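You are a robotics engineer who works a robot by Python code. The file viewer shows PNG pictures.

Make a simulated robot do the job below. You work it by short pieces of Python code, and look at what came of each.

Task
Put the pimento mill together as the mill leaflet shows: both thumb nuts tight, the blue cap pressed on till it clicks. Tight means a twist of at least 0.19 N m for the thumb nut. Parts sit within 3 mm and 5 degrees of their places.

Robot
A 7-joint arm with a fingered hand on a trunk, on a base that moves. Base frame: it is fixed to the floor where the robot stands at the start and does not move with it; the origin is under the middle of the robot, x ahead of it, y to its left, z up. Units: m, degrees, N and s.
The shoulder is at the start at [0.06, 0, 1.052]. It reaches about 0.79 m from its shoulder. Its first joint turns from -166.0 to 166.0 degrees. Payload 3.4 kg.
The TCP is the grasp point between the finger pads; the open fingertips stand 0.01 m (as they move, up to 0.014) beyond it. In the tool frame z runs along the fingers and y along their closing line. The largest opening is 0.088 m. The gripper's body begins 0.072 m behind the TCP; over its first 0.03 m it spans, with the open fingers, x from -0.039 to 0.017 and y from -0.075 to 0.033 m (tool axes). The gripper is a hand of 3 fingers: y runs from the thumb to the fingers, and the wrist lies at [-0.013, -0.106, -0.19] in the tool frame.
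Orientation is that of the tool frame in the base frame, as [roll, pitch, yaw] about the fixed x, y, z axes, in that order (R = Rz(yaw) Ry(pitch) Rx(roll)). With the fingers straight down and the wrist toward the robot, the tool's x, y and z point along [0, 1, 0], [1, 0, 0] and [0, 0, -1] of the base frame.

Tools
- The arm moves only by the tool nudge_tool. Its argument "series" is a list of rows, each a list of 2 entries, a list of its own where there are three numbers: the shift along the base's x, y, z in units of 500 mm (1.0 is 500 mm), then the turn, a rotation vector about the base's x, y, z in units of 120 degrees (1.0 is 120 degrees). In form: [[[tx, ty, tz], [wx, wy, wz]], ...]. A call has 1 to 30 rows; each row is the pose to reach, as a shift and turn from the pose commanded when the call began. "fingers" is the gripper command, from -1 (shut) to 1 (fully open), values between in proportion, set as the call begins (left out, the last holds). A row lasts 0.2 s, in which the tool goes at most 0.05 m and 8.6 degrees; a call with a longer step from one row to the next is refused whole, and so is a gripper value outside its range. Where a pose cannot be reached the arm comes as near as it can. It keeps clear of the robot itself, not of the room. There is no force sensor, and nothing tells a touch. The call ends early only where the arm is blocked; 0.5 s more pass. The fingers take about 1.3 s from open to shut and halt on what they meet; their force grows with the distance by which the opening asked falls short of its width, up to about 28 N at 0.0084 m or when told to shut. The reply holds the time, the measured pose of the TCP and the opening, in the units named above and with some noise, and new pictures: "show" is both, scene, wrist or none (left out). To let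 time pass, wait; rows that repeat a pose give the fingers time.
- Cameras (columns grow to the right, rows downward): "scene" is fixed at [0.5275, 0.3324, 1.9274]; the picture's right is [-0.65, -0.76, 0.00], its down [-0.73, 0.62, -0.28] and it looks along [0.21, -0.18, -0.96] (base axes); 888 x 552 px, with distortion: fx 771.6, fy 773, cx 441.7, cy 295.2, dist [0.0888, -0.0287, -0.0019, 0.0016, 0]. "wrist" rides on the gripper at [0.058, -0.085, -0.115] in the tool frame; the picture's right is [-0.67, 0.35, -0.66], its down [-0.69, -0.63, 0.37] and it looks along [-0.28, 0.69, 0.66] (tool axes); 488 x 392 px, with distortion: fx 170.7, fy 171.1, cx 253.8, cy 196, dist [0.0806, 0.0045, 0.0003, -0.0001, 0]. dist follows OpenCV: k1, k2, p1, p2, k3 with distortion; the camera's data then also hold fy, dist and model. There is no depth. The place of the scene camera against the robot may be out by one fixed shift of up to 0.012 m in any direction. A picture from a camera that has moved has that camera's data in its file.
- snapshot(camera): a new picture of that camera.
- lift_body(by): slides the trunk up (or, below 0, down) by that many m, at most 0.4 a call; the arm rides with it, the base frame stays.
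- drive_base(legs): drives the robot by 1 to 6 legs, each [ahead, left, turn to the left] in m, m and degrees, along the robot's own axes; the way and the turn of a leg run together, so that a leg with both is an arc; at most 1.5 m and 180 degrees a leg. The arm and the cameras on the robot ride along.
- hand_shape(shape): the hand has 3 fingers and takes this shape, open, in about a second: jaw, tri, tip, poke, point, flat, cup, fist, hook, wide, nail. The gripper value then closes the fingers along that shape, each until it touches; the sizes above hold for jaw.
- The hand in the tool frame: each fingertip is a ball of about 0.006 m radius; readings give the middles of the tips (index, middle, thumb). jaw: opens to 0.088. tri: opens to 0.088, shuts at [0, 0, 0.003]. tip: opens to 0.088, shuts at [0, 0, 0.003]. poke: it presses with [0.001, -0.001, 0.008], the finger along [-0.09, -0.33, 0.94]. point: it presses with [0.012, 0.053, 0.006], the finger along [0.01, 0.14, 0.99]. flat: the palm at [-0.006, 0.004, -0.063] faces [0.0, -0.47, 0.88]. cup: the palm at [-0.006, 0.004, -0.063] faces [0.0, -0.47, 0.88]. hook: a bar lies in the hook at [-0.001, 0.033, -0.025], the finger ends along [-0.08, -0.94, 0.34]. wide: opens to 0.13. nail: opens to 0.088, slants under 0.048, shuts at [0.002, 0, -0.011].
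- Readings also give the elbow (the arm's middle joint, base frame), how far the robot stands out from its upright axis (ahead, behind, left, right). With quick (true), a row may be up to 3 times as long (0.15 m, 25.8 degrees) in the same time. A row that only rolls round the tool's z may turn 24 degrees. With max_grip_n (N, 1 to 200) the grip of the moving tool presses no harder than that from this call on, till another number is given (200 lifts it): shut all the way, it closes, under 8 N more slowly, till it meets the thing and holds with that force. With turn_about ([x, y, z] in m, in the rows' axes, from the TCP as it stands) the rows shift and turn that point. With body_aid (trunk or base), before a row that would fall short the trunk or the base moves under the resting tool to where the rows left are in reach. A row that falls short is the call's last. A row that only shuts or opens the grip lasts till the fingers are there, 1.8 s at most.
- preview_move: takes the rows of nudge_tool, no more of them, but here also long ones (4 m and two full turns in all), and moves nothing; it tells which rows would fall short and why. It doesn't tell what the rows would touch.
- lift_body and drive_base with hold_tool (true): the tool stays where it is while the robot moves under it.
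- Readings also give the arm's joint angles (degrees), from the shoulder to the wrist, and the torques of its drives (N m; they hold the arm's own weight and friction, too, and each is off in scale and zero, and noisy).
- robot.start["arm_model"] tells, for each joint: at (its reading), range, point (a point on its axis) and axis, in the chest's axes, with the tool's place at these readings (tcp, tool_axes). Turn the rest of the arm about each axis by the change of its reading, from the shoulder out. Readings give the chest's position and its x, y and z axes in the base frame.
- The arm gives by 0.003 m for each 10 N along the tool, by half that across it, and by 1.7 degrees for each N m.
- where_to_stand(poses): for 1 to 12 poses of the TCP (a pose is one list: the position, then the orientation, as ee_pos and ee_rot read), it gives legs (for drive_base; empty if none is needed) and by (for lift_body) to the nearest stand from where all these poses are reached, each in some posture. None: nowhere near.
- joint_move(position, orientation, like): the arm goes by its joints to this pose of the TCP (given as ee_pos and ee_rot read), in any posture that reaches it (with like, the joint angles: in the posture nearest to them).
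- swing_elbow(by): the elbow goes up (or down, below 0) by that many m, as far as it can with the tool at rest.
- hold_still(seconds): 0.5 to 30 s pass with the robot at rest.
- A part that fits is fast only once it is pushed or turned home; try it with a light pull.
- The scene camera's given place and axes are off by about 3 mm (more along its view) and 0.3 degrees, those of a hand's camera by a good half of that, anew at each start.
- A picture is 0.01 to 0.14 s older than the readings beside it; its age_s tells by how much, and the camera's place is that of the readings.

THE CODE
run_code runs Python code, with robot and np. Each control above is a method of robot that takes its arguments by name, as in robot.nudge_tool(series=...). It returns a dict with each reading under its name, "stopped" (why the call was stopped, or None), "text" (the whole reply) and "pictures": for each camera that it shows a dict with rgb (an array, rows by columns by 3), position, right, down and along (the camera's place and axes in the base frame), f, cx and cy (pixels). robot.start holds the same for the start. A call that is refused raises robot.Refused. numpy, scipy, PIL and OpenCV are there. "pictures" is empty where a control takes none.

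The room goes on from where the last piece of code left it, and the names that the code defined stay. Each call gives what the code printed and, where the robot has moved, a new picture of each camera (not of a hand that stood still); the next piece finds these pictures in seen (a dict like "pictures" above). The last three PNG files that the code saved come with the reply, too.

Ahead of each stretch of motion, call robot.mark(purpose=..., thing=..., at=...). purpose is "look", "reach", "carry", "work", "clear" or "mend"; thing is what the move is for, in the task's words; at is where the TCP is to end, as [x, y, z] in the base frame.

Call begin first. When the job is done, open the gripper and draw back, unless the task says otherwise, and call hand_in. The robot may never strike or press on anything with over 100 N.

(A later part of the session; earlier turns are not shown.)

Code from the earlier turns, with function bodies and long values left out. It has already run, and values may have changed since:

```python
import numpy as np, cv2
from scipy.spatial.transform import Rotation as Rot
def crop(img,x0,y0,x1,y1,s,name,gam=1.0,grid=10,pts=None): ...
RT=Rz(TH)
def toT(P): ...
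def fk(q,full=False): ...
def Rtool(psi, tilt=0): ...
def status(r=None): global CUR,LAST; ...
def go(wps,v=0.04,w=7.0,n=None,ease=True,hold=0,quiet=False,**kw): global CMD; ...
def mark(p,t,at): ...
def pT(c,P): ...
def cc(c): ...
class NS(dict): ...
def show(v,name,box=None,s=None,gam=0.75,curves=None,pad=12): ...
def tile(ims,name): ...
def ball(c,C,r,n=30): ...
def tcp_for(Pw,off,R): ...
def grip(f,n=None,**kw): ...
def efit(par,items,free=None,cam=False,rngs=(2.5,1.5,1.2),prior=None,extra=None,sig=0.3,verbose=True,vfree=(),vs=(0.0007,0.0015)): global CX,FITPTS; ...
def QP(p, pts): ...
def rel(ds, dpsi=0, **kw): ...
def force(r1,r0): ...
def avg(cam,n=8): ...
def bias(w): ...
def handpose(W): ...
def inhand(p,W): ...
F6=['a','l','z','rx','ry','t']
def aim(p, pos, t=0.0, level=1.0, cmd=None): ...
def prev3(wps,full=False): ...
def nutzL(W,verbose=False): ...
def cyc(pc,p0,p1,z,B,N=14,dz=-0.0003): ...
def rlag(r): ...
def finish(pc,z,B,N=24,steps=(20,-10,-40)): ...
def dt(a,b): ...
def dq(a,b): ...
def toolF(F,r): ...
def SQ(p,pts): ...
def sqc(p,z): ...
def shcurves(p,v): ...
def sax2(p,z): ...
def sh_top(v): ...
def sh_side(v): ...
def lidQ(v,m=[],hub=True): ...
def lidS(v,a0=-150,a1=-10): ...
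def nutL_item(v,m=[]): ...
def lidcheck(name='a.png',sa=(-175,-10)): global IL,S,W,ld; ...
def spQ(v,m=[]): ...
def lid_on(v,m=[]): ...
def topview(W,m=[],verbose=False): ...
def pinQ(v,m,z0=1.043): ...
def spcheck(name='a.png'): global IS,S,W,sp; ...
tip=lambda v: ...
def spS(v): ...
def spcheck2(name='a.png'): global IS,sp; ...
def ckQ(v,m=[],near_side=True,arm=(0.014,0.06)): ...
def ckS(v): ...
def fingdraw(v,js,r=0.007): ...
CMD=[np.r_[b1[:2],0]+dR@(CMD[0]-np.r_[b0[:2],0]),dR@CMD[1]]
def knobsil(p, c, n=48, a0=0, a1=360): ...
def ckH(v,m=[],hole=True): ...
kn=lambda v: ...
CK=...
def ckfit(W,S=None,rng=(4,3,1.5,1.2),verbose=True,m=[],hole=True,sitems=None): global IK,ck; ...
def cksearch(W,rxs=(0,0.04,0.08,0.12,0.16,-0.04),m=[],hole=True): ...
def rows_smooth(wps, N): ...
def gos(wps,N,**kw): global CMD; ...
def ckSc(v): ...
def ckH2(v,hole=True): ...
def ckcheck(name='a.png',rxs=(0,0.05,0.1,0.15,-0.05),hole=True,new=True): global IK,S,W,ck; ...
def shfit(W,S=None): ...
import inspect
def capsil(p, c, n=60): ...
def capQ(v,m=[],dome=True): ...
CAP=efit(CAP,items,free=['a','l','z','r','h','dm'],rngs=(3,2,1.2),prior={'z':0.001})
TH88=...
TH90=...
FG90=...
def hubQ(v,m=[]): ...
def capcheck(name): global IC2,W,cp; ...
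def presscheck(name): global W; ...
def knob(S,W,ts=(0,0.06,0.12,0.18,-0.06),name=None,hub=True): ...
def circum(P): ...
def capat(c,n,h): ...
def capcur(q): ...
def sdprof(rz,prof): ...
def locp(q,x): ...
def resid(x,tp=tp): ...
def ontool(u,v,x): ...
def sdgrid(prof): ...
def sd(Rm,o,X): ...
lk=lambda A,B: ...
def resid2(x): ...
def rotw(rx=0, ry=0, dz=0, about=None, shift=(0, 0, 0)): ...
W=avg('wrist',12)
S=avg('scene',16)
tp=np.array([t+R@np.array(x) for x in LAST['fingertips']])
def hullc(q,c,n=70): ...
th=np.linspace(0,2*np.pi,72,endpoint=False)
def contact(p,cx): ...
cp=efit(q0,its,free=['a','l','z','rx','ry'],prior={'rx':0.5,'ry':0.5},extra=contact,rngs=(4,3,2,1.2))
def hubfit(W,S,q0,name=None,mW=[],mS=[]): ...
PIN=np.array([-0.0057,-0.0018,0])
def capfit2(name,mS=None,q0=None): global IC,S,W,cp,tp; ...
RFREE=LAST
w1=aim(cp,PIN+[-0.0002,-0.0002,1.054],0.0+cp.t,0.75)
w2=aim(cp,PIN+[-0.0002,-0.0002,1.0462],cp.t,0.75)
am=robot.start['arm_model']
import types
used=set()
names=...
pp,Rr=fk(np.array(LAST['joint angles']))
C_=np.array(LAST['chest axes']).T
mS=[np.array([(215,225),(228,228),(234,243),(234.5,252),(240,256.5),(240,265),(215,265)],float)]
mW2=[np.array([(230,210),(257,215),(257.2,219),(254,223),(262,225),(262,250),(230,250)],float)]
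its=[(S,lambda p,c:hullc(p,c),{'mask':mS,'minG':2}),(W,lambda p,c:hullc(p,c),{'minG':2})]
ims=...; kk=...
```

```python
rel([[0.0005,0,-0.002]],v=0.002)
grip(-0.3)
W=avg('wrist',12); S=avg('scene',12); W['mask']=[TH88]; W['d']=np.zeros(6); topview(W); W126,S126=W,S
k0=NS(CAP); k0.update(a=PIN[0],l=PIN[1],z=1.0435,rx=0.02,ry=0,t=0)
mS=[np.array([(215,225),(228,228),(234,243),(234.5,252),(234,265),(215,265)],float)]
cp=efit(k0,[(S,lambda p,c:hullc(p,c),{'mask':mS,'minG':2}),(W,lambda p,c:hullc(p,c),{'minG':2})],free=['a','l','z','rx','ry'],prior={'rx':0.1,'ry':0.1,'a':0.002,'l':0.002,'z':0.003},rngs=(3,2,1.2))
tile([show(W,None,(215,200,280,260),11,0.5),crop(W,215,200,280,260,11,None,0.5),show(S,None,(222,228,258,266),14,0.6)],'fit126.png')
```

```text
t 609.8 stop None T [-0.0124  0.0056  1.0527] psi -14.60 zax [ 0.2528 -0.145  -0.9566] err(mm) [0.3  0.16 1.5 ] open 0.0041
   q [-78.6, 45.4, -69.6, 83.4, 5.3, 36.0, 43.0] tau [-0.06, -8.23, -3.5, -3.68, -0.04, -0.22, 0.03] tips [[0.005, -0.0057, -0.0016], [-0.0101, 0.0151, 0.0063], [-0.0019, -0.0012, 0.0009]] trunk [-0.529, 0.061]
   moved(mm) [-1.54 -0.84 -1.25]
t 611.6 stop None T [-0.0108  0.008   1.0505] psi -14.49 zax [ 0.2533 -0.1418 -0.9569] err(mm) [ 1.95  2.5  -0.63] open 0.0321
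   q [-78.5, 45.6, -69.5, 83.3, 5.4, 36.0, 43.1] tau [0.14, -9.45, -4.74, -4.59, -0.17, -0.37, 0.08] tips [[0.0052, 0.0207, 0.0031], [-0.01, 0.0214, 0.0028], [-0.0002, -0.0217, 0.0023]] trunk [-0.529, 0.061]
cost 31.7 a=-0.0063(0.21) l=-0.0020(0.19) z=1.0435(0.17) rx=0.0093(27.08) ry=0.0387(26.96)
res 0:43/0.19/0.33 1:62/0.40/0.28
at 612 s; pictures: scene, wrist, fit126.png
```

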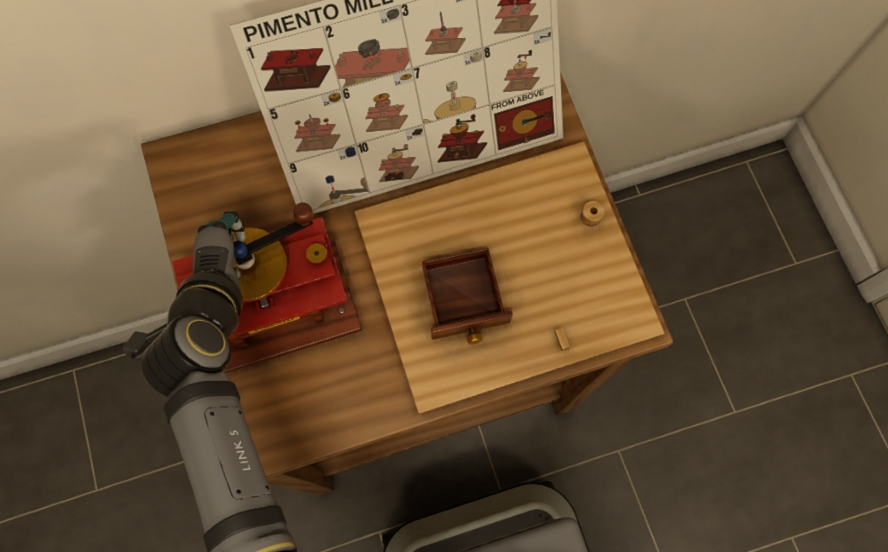

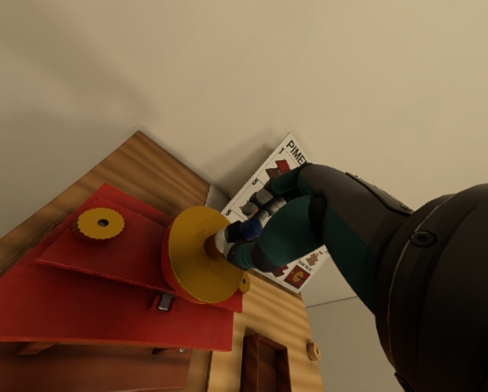

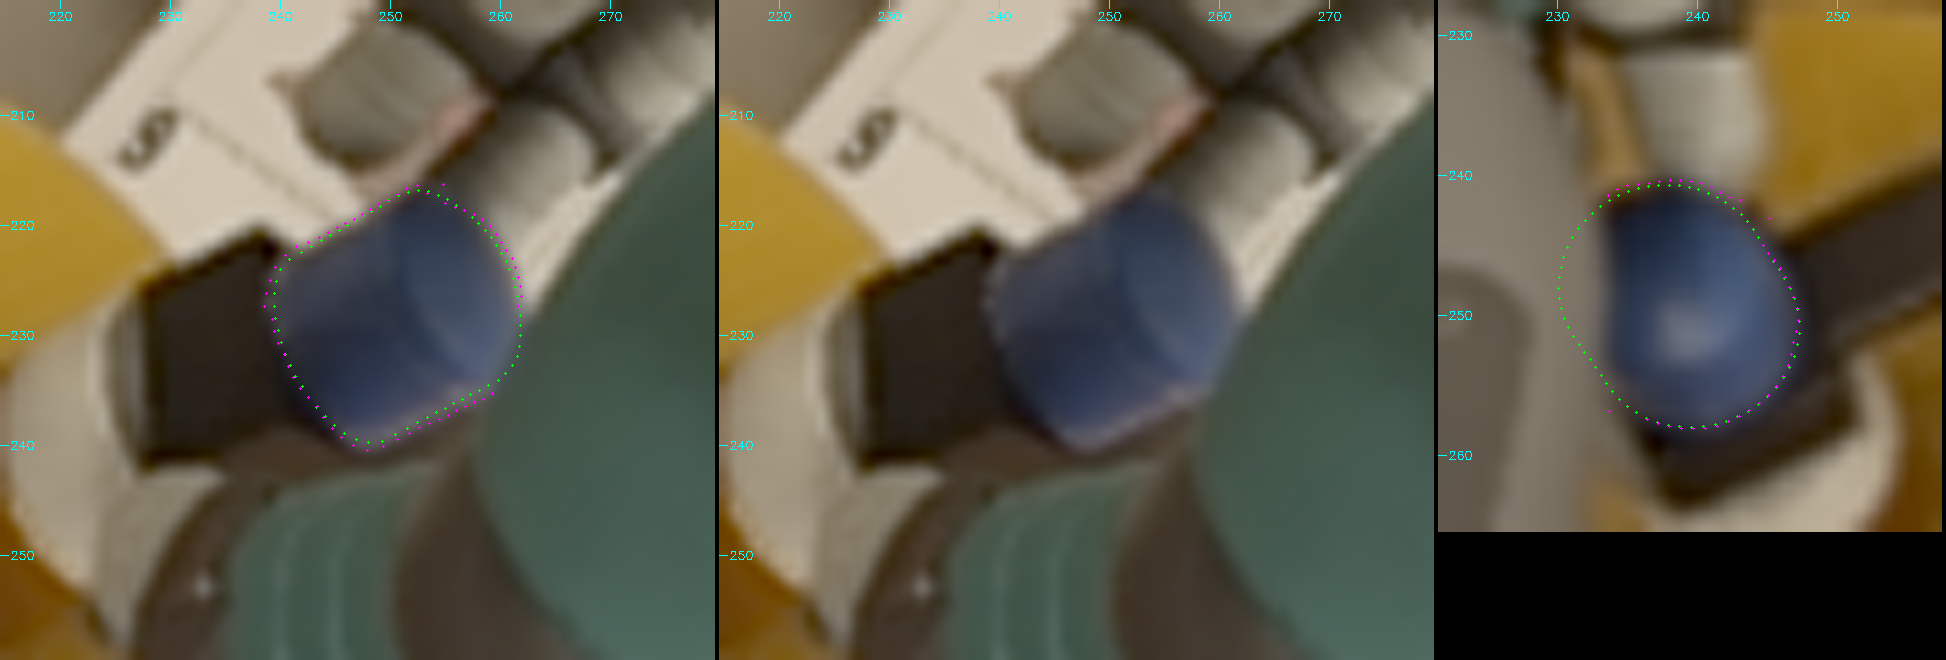

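```python
def knobW(W,ts=(0,0.08,0.16,0.25)):
    best=None; m0=W.get('mask'); W['mask']=[TH90,FG90,np.array([(228,215),(262,215),(262,240),(228,240)],float)]
    it=hubQ(W)[:3]+ckH2(W,False)[4:8]
    for t_ in ts:
      for rx in (0.0,0.07):
        c0=NS(CK); c0.update(t=t_,rx=rx,z=1.0423,a=-0.0068,l=0.0,ry=0.0)
        q=efit(c0,it,free=F6,prior={'a':0.001,'l':0.001,'z':0.0005,'rx':0.1,'ry':0.02,'t':0.1},rngs=(4,2,1.0),verbose=False)
        sc=sum(len(e) for v,mm,e in FITPTS)
        if best is None or sc>best[0]: best=(sc,q)
    q=best[1]; W['mask']=m0
    return best[0],np.round([q.a,q.l,q.z],4),np.round(np.degrees([q.rx,q.ry,q.t]),1),round(QP(q,[0,-q.kl,0.033])[2],4)
for nm in ['W92','W95','W96','W97','W98','W99','W102','W104','W105','W106','W107','W108','W110']:
    print(nm,*knobW(globals()[nm]))
```

```text
W92 89 [-0.0076  0.0001  1.0421] [2.9 0.4 0.8] 1.0708
W95 72 [-0.0069 -0.0005  1.0423] [ 4.2 -0.7  1.3] 1.0691
W96 73 [-0.007  -0.0008  1.0421] [ 3.8 -0.5  1.7] 1.0694
W97 74 [-0.0075 -0.0002  1.0419] [1.2 0.2 1.7] 1.0731
W98 74 [-0.0069 -0.0008  1.0423] [ 4.2 -0.5  1.5] 1.069
W99 77 [-0.0069 -0.0007  1.0422] [ 3.9 -0.2  1.4] 1.0693
W102 63 [-0.0077 -0.0012  1.0422] [ 4.2 -0.6  2. ] 1.0689
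W104 81 [-0.0072  0.0005  1.0423] [3.5 0.1 1.6] 1.0701
W105 73 [-0.0057  0.0011  1.0424] [ 0.9 -0.1  1.8] 1.0741
W106 67 [-0.0056  0.0009  1.0423] [1.7 0.2 1.8] 1.0728
W107 66 [-0.0059 -0.0001  1.0423] [ 2.  -0.4  3. ] 1.0725
W108 62 [-0.006   0.0004  1.0422] [1.4 0.2 9.2] 1.0731
W110 48 [-0.0082 -0.001   1.0422] [ 6.6 -0.4  0.9] 1.0652
at 612 s; pictures: none, as the robot has not moved
```

```python
fd=np.array([-0.09,-0.33,0.94]); fd/=np.linalg.norm(fd)
def Rpoke(psi,fd=fd):
    # tool orientation with the finger direction straight down
    ax=np.cross(fd,[0,0,1.]); Q=Rot.from_rotvec(ax/np.linalg.norm(ax)*np.arccos(fd[2])).as_matrix()
    return Rtool(psi)@Q
Rk=Rpoke(-25); print(RT.T@Rk@fd, RT.T@Rk[:,2])
top=np.array([-0.0066,-0.0012,1.0601])
pk=tcp_for(top,[0.001,-0.001,0.008],Rk)-np.array([0.0013,0.002,-0.0008])
c_=toT(CMD[0])
path=[(c_+[0,0,0.018],CMD[1]),(pk+[0,0,0.028],Rk)]
print(pk,prev3(path+[(pk-[0,0,0.015],Rk)]))
mark('mend','blue cap',pk)
go(path,v=0.015,w=4)
r=robot.hand_shape(shape='poke'); status(r); print(r['fingertips'])
W=avg('wrist',8); S=avg('scene',8)
tile([crop(W,170,150,330,300,6,None,0.55),crop(S,170,190,330,320,6,None,0.7)],'fit127.png')
```

```text
[ 0. -0. -1.] [ 0.337  -0.0579 -0.9397]
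[-0.0102 -0.0041  1.0687] every row is in reach
t 613.3 stop None T [-0.0084 -0.0026  1.0969] psi -26.11 zax [ 0.3345 -0.0615 -0.9404] err(mm) [1.78 1.42 0.24] open 0.0315
   q [-81.4, 45.9, -77.3, 81.5, 8.1, 39.7, 51.6] tau [-0.61, -8.66, -4.75, -4.1, -0.16, -0.32, 0.06] tips [[0.0052, 0.0207, 0.0031], [-0.0087, 0.0214, 0.003], [-0.0002, -0.0217, 0.0023]] trunk [-0.529, 0.061]
t 614.9 stop None T [-0.0084 -0.0029  1.0968] psi -26.16 zax [ 0.3348 -0.0625 -0.9402] err(mm) [1.74 1.16 0.14] open 0.0
   q [-81.4, 46.0, -77.3, 81.5, 8.1, 39.7, 51.7] tau [-0.29, -9.2, -4.33, -4.08, -0.18, -0.33, 0.02] tips [[0.0019, 0.0031, 0.0031], [-0.0082, -0.003, -0.0364], [0.0091, 0.0012, -0.0325]] trunk [-0.529, 0.061]
[[0.0019, 0.0031, 0.0031], [-0.0082, -0.003, -0.0364], [0.0091, 0.0012, -0.0325]]
at 615 s; pictures: scene, wrist, fit127.png
```

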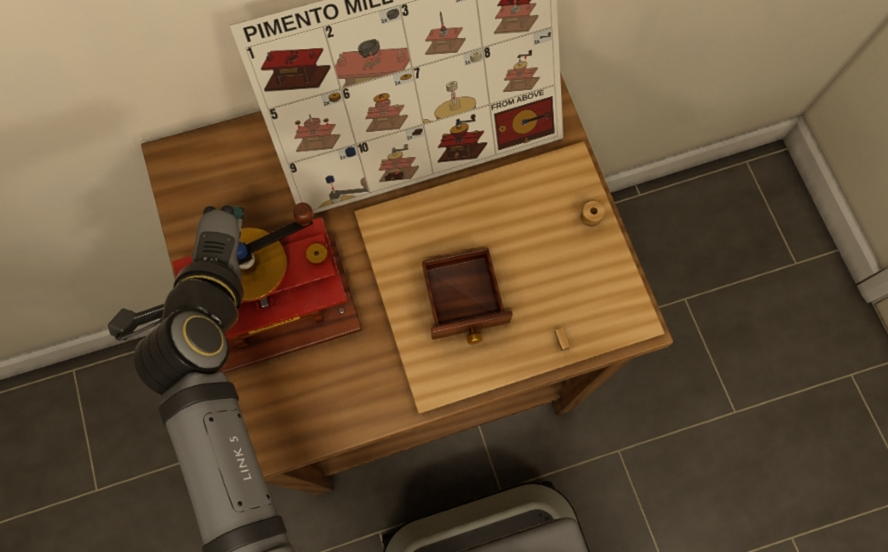

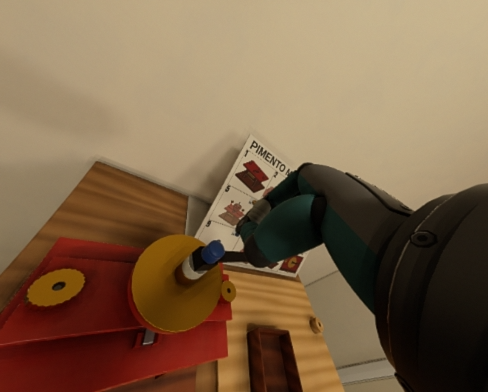

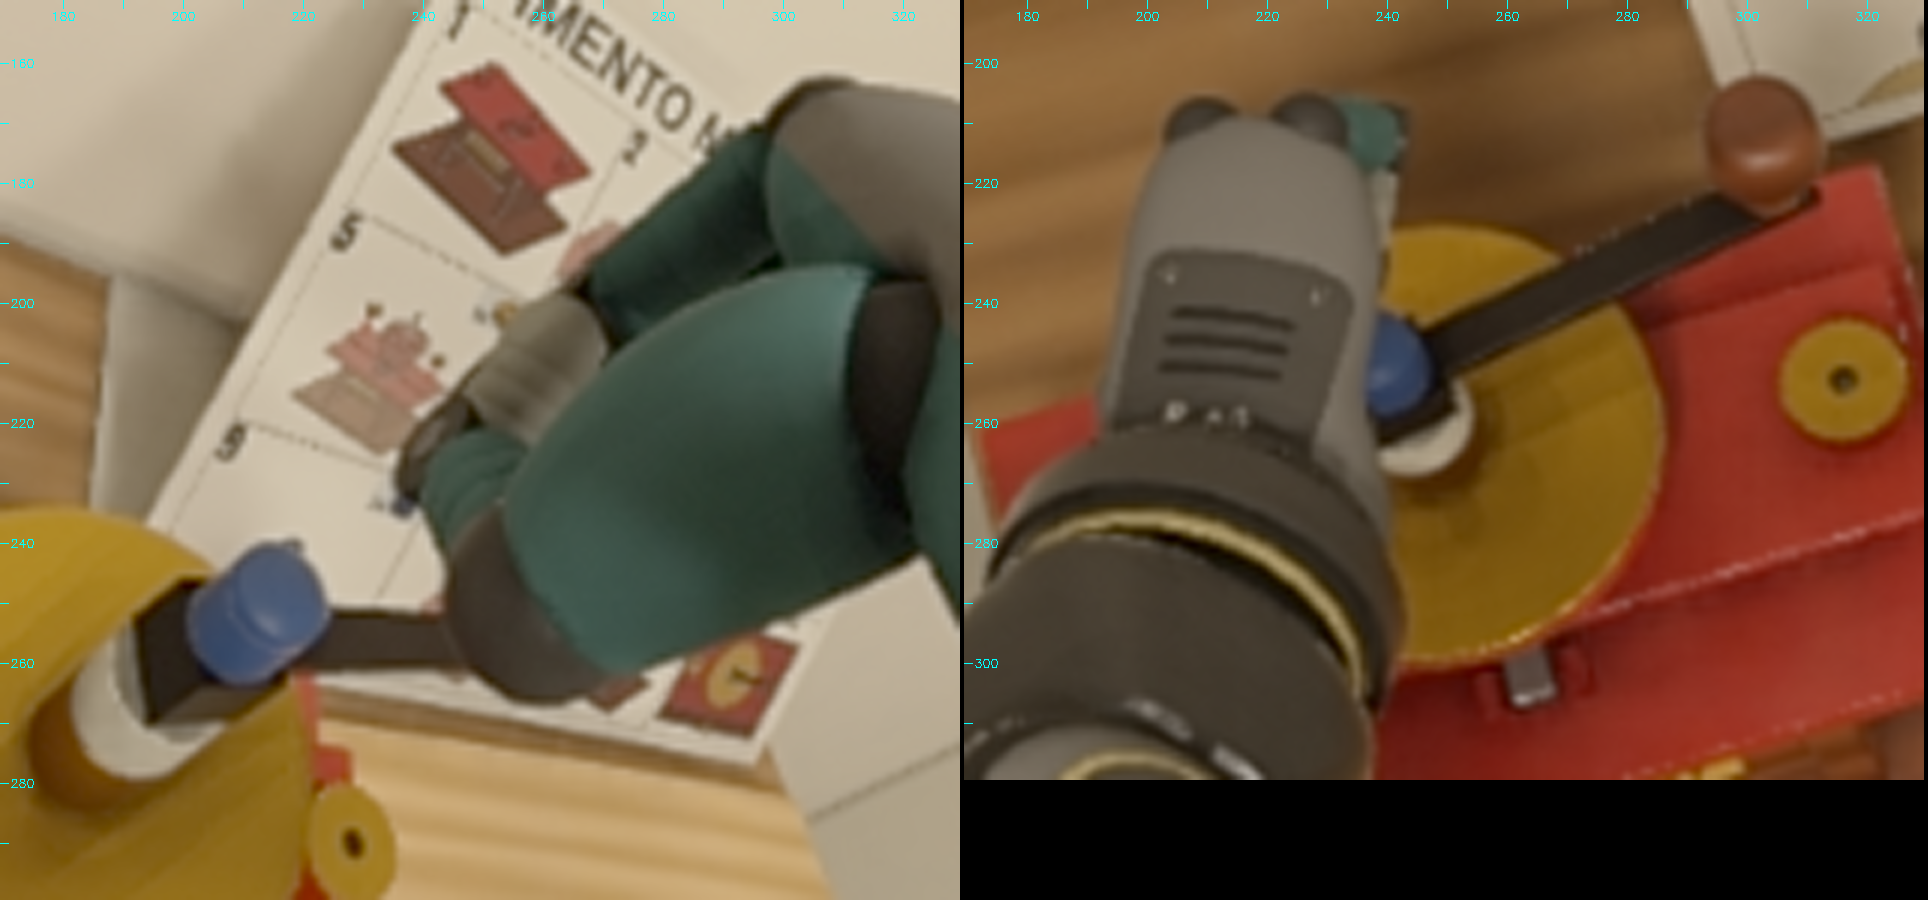

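```python
PKM=np.array([(234,230),(236,220),(250,200),(265,192),(300,160),(340,160),(340,235),(272,264),(258,269),(244,262),(242,244)],float)
def pokecheck(name,free=('a','l','z'),pz=0.002):
    global W,S,cp
    W=avg('wrist',12); S=avg('scene',10); W['mask']=[PKM]; W['d']=np.zeros(6); topview(W)
    k0=NS(cp); 
    mS=[np.array([(200,225),(239,225),(238.5,265),(200,265)],float)]
    cp=efit(k0,[(S,lambda p,c:hullc(p,c),{'mask':mS,'minG':2}),(W,lambda p,c:hullc(p,c),{'minG':2})],free=['a','l','z','rx','ry'],prior={'rx':0.04,'ry':0.04,'a':0.002,'l':0.002,'z':pz},rngs=(3,2,1.2),verbose=False)
    t_,R_=handpose(W); tip=t_+R_@np.array(LAST['fingertips'][0])
    print('cap',np.round([cp.a,cp.l,cp.z],4),np.round(np.degrees([cp.rx,cp.ry]),1),'tip',np.round(tip,4),'tip-apex',np.round((tip-QP(cp,[0,0,0.0166]))*1e3,1),'hand',np.round(t_,4),'bias',np.round(bias(W)*1e3,2),'F',np.round(force(LAST,RFREE)[0],1))
    u=pT(cc(W),QP(cp,np.array([[0,0,0.005]])))[0].astype(int); bx=(u[0]-32,u[1]-28,u[0]+32,u[1]+28)
    tile([show(W,None,bx,10,0.55),crop(W,*bx,10,None,0.55),show(S,None,(225,195,325,270),6,0.65)],name)
    return tip
RFREE=LAST
tip=pokecheck('fit128.png'); W128=W
apex=QP(cp,[0,0,0.0166]); d_=apex+[0.0002,0.0003,0.006+0.0005]-tip; d_[:2]+=(RT.T@CMD[1]@np.array([0,0.0006,0]))[:2]; print(d_)
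rel([[d_[0],d_[1],d_[2]+0.008],d_],v=0.008)
RFREE=LAST
tip=pokecheck('fit129.png'); W129=W
```

```text
cap [-0.0072 -0.0015  1.0438] [2. 1.] tip [-0.0039 -0.002   1.0947] tip-apex [ 3.   0.1 34.3] hand [-0.0083 -0.0022  1.0964] bias [ 1.81  1.82 -0.26] F [0. 0. 0.]
[-0.0023 -0.     -0.0278]
t 616.4 stop None T [-0.0093 -0.0033  1.0685] psi -26.16 zax [ 0.3358 -0.062  -0.9399] err(mm) [ 3.22  0.75 -0.36] open 0.0
   q [-82.7, 47.8, -76.7, 85.7, 8.4, 35.8, 53.5] tau [-0.36, -8.44, -4.18, -3.92, -0.13, -0.43, 0.09] tips [[0.002, 0.0003, 0.0036], [-0.0076, -0.0039, -0.0392], [0.0049, -0.0031, -0.0349]] trunk [-0.529, 0.061]
   moved(mm) [ -0.85  -0.44 -28.25]
cap [-0.0071 -0.0015  1.0434] [3.1 0.8] tip [-0.0088 -0.0011  1.0655] tip-apex [-1.9  1.3  5.5] hand [-0.0111 -0.0025  1.0686] bias [ 1.43  1.53 -0.27] F [0. 0. 0.]
at 616 s; pictures: scene, wrist, fit128.png, fit129.png
```

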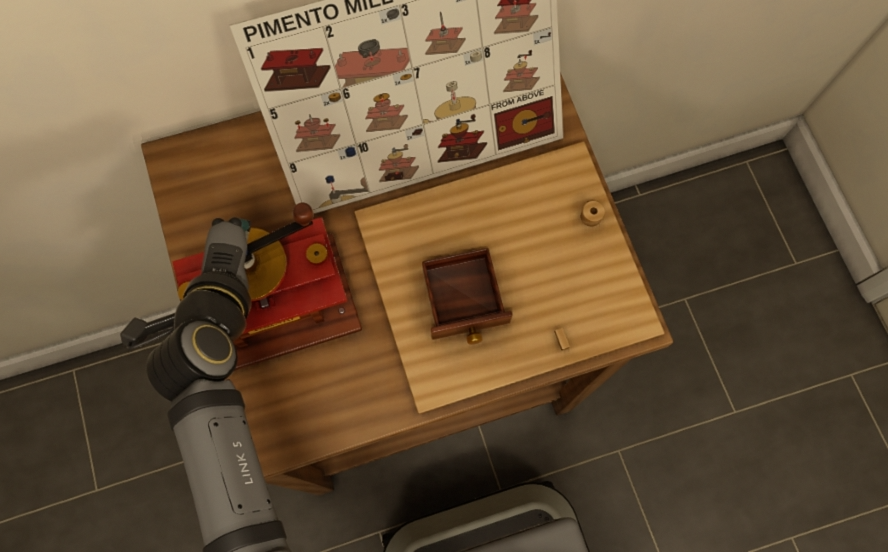

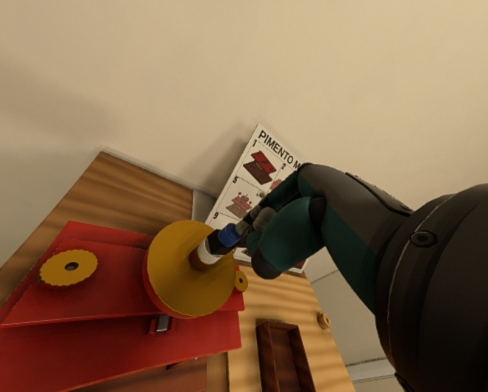

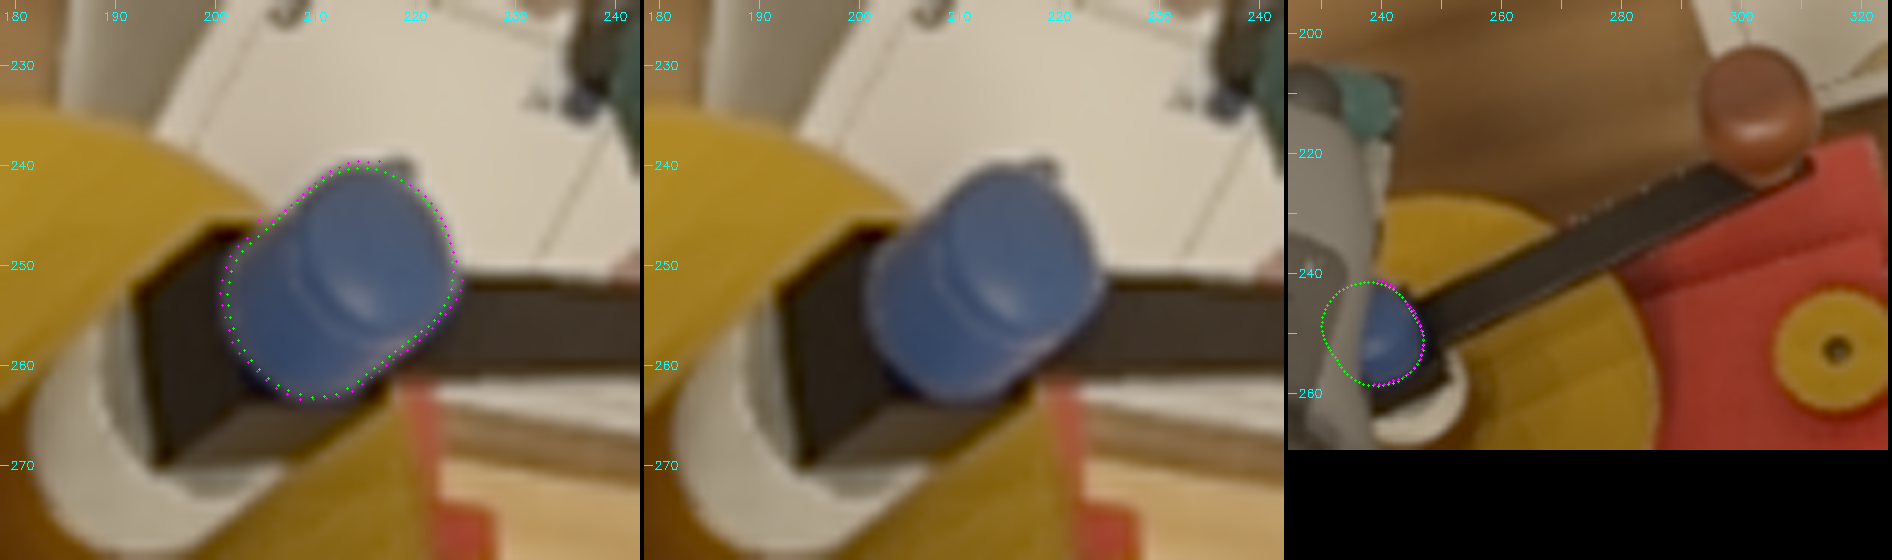

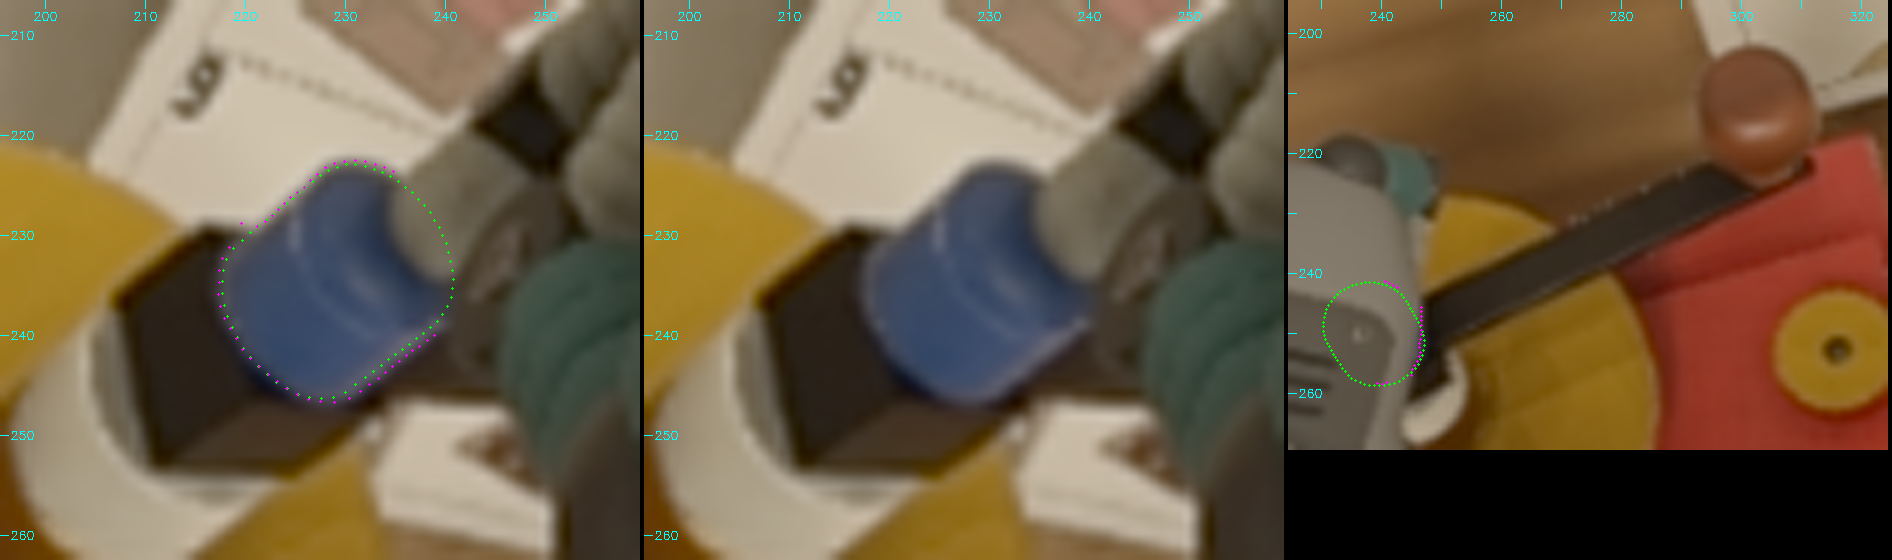

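```python
mark('work','blue cap',toT(CMD[0])-[0,0,0.003])
rel([[0.0014,-0.0008,0.0003],[0.0012,-0.0007,-0.0055]],v=0.002)
def pokecheck(name,pz=0.002):
    global W,S,cp
    W=avg('wrist',12); S=avg('scene',6); W['mask']=[PKM]; W['d']=np.zeros(6); topview(W)
    t_,R_=handpose(W); tip=t_+R_@np.array(LAST['fingertips'][0]); u=pT(cc(W),tip[None])[0]
    k0=NS(cp); k0.update(rx=0.0,ry=0.0)
    W['mask']=[PKM,u+9*np.c_[np.cos(th),np.sin(th)]]
    k0.update(a=(cp.a-0.0068)/2)
    cp=efit(k0,[(W,lambda p,c:hullc(p,c),{'minG':2})],free=['a','l','z','rx','ry'],prior={'rx':0.03,'ry':0.03,'a':0.001,'l':0.001,'z':pz},rngs=(3,2,1.2),verbose=False)
    print('cap',np.round([cp.a,cp.l,cp.z],4),np.round(np.degrees([cp.rx,cp.ry]),1),'tip',np.round(tip,4),'tip-apex',np.round((tip-QP(cp,[0,0,0.0166]))*1e3,1),'hand',np.round(t_,4),'bias',np.round(bias(W)*1e3,2),'F',np.round(force(LAST,RFREE)[0],1))
    bx=(198,205,262,261)
    tile([show(W,None,bx,10,0.55),crop(W,*bx,10,None,0.55),crop(S,225,195,325,270,6,None,0.65)],name)
    return tip
tip=pokecheck('fit130.png'); W130=W
```

```text
t 617.8 stop None T [-0.0103 -0.0032  1.0659] psi -26.21 zax [ 0.3392 -0.059  -0.9389] err(mm) [0.93 1.59 2.48] open 0.0
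   q [-82.4, 48.1, -76.5, 85.8, 8.5, 35.2, 53.7] tau [-0.49, -6.11, -1.58, -1.02, 0.2, 0.68, -0.06] tips [[0.0021, 0.0002, 0.0031], [-0.0076, -0.0039, -0.0392], [0.0049, -0.0031, -0.0349]] trunk [-0.529, 0.061]
   moved(mm) [-1.08  0.14 -2.67]
cap [-0.0083 -0.0008  1.0455] [0.7 0.8] tip [-0.008  -0.0018  1.0646] tip-apex [ 0.1 -0.8  2.4] hand [-0.0101 -0.0035  1.0672] bias [1.16 1.33 3.81] F [1.5 0.7 7.7]
at 618 s; pictures: scene, wrist, fit130.png
```

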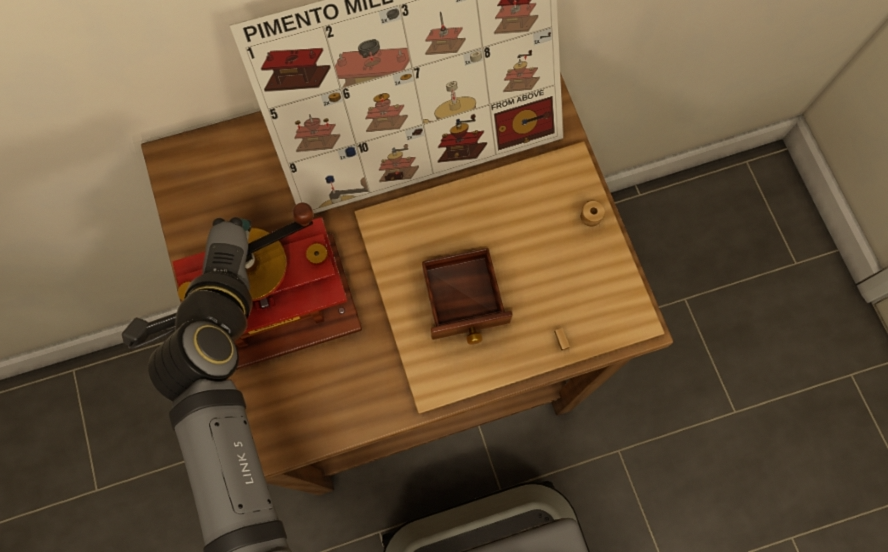

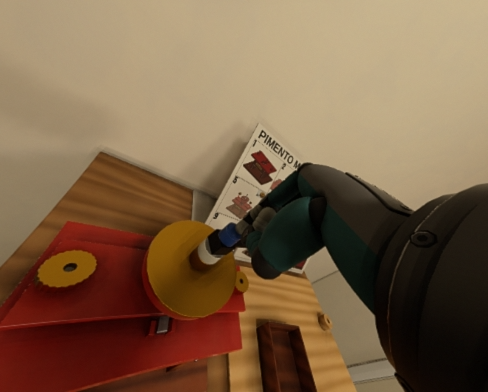

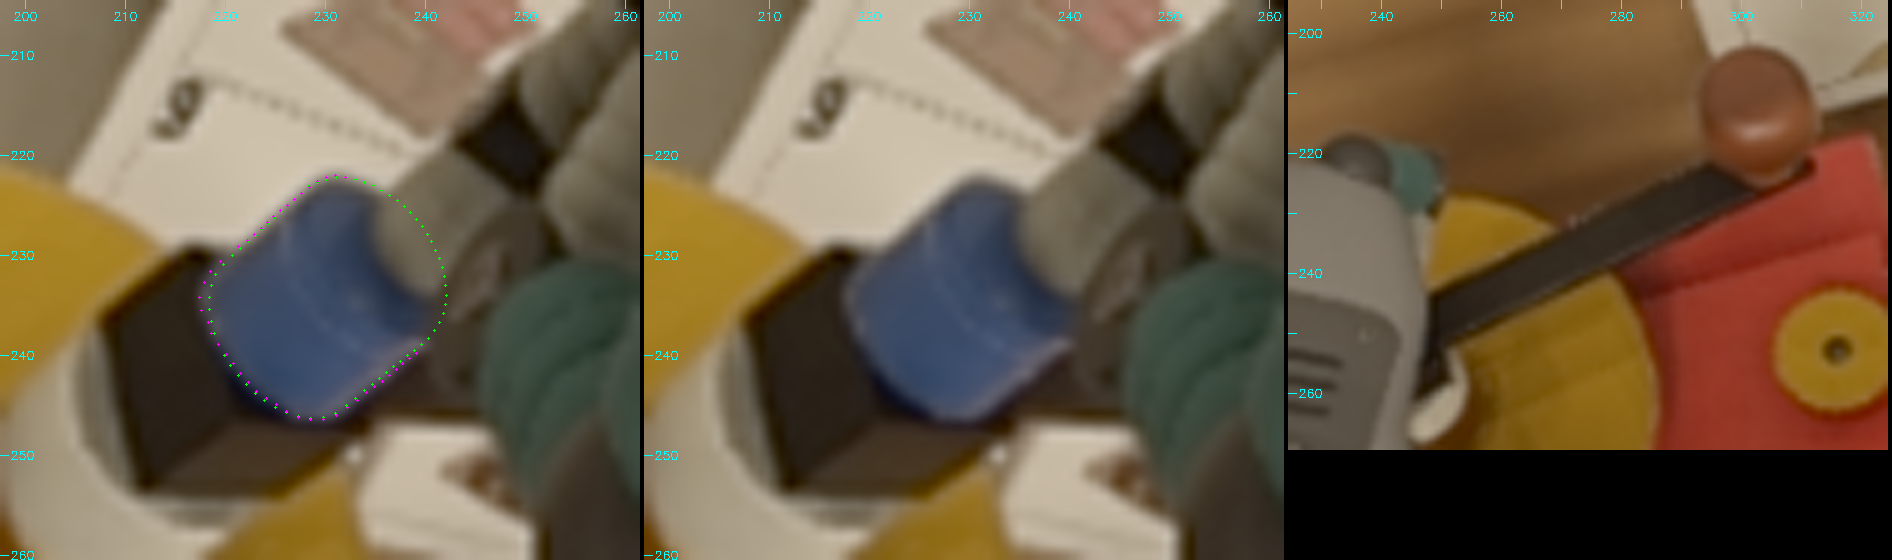

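```python
cp.update(a=-0.0068,l=-0.0016,z=1.0435)
rel([[-0.0002,0.0004,-0.0055]],v=0.002)
tip=pokecheck('fit131.png',pz=0.0003); W131=W
```

```text
t 619.0 stop None T [-0.0088 -0.0039  1.0654] psi -26.21 zax [ 0.3461 -0.0577 -0.9364] err(mm) [2.68 0.52 7.55] open 0.0
   q [-82.7, 48.3, -76.7, 86.3, 8.5, 34.5, 54.1] tau [0.16, -4.19, 2.17, 1.65, 0.65, 1.99, -0.29] tips [[0.002, -0.0007, 0.0023], [-0.0076, -0.0039, -0.0392], [0.0049, -0.0031, -0.0349]] trunk [-0.529, 0.061]
   moved(mm) [ 1.54 -0.66 -0.43]
cap [-0.0084 -0.0008  1.0436] [0.5 0.6] tip [-0.0095 -0.0012  1.0636] tip-apex [-1.2 -0.3  3.5] hand [-0.0105 -0.0032  1.0658] bias [1.   1.21 7.95] F [ 0.8  0.9 17. ]
at 619 s; pictures: scene, wrist, fit131.png
```

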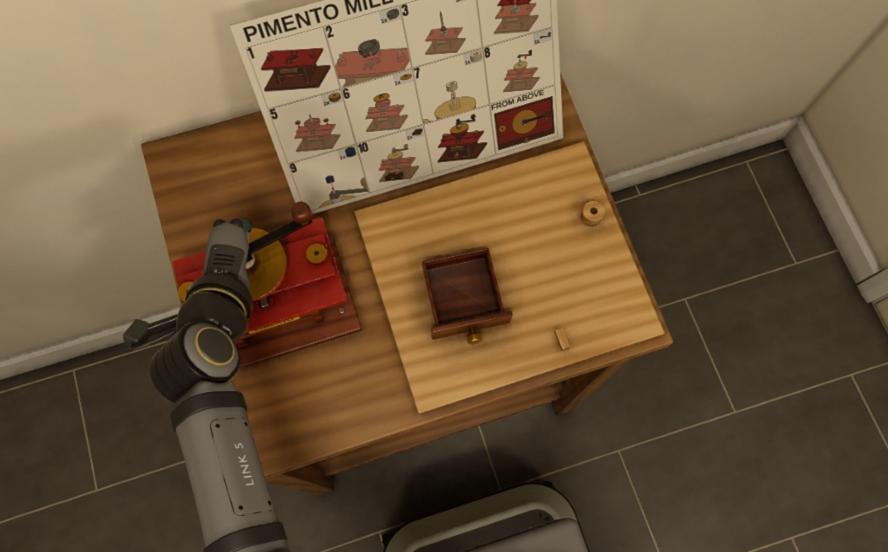

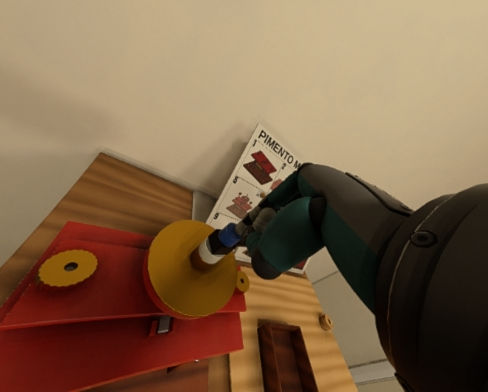

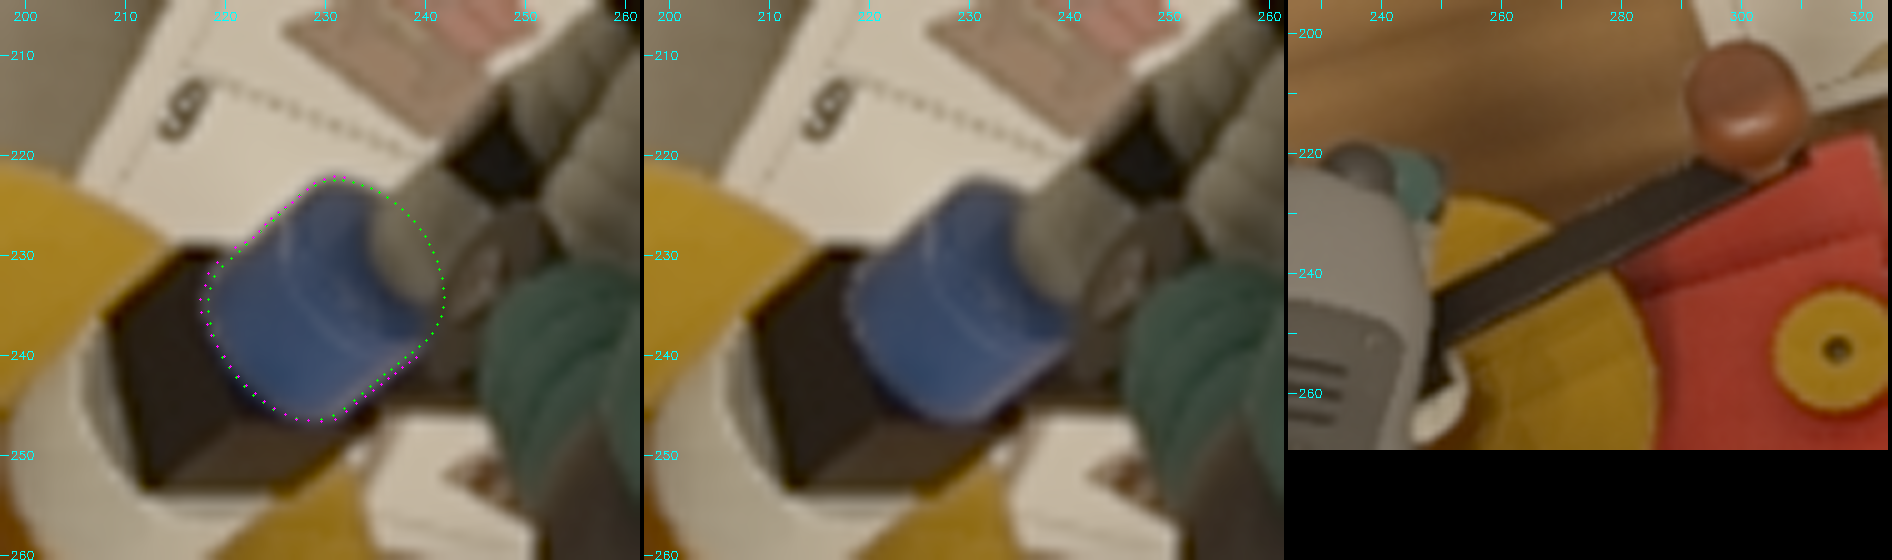

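```python
rel([[0.001,0.0002,-0.006]],v=0.002)
tip=pokecheck('fit132.png',pz=0.0003); W132=W
```

```text
t 620.0 stop None T [-0.0105 -0.004   1.0655] psi -26.36 zax [ 0.3522 -0.0591 -0.9341] err(mm) [-0.04  0.19 13.61] open 0.0
   q [-82.7, 48.7, -76.6, 86.3, 8.6, 34.1, 54.4] tau [0.02, -1.22, 6.19, 5.04, 1.31, 2.91, -0.32] tips [[0.0019, 0.0025, 0.0034], [-0.0076, -0.0039, -0.0392], [0.0049, -0.0031, -0.0349]] trunk [-0.529, 0.061]
   moved(mm) [-1.72 -0.13  0.07]
cap [-0.0071 -0.0006  1.0438] [0.3 1.7] tip [-0.0064 -0.0016  1.0635] tip-apex [ 0.2 -0.8  3. ] hand [-0.0105 -0.0021  1.0656] bias [ 0.02  2.12 13.69] F [-0.   0.6 27.9]
at 620 s; pictures: scene, wrist, fit132.png
```

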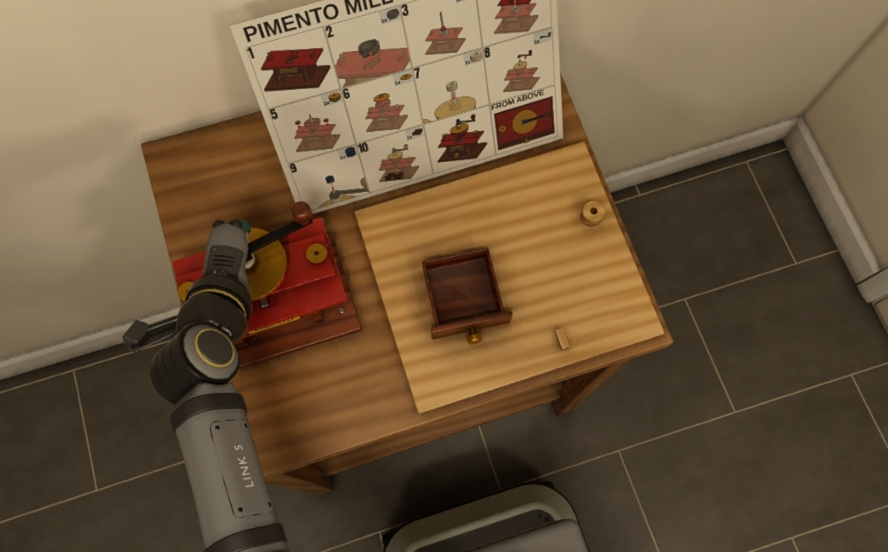

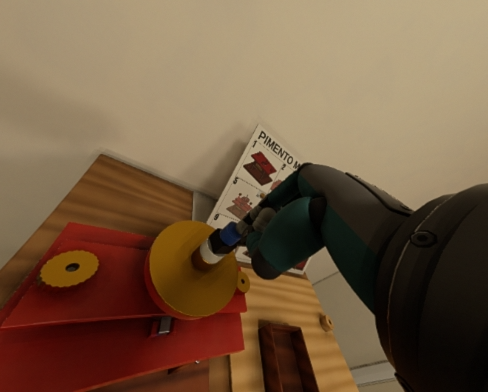

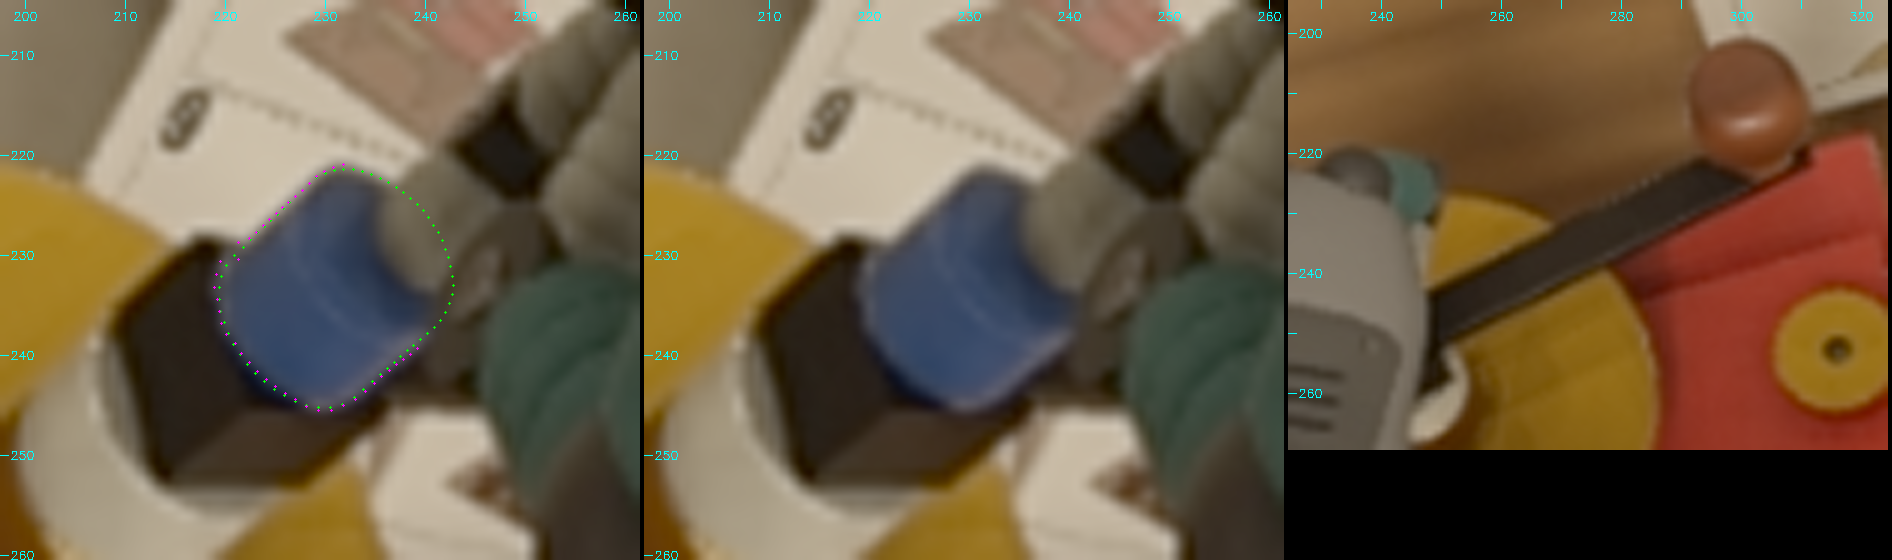

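```python
rel([[0.0016,-0.0003,-0.0045]],v=0.002)
tip=pokecheck('fit133.png',pz=0.0003); W133=W; S133=S
```

```text
t 620.8 stop None T [-0.0094 -0.003   1.0659] psi -26.23 zax [ 0.3574 -0.0559 -0.9323] err(mm) [-0.49  1.47 18.51] open 0.0
   q [-82.2, 49.0, -76.4, 86.0, 8.6, 33.8, 54.5] tau [1.19, 1.88, 9.42, 7.14, 1.76, 3.66, -0.41] tips [[0.0017, 0.0014, 0.0038], [-0.0076, -0.0039, -0.0392], [0.0049, -0.0031, -0.0349]] trunk [-0.529, 0.061]
   moved(mm) [1.15 0.97 0.4 ]
cap [-0.0071 -0.0005  1.0441] [0.9 1.3] tip [-0.0062 -0.002   1.0628] tip-apex [ 0.5 -1.2  2.1] hand [-0.0095 -0.0028  1.0656] bias [-0.57  1.7  18.25] F [-6.3  0.2 38.1]
at 621 s; pictures: scene, wrist, fit133.png
```

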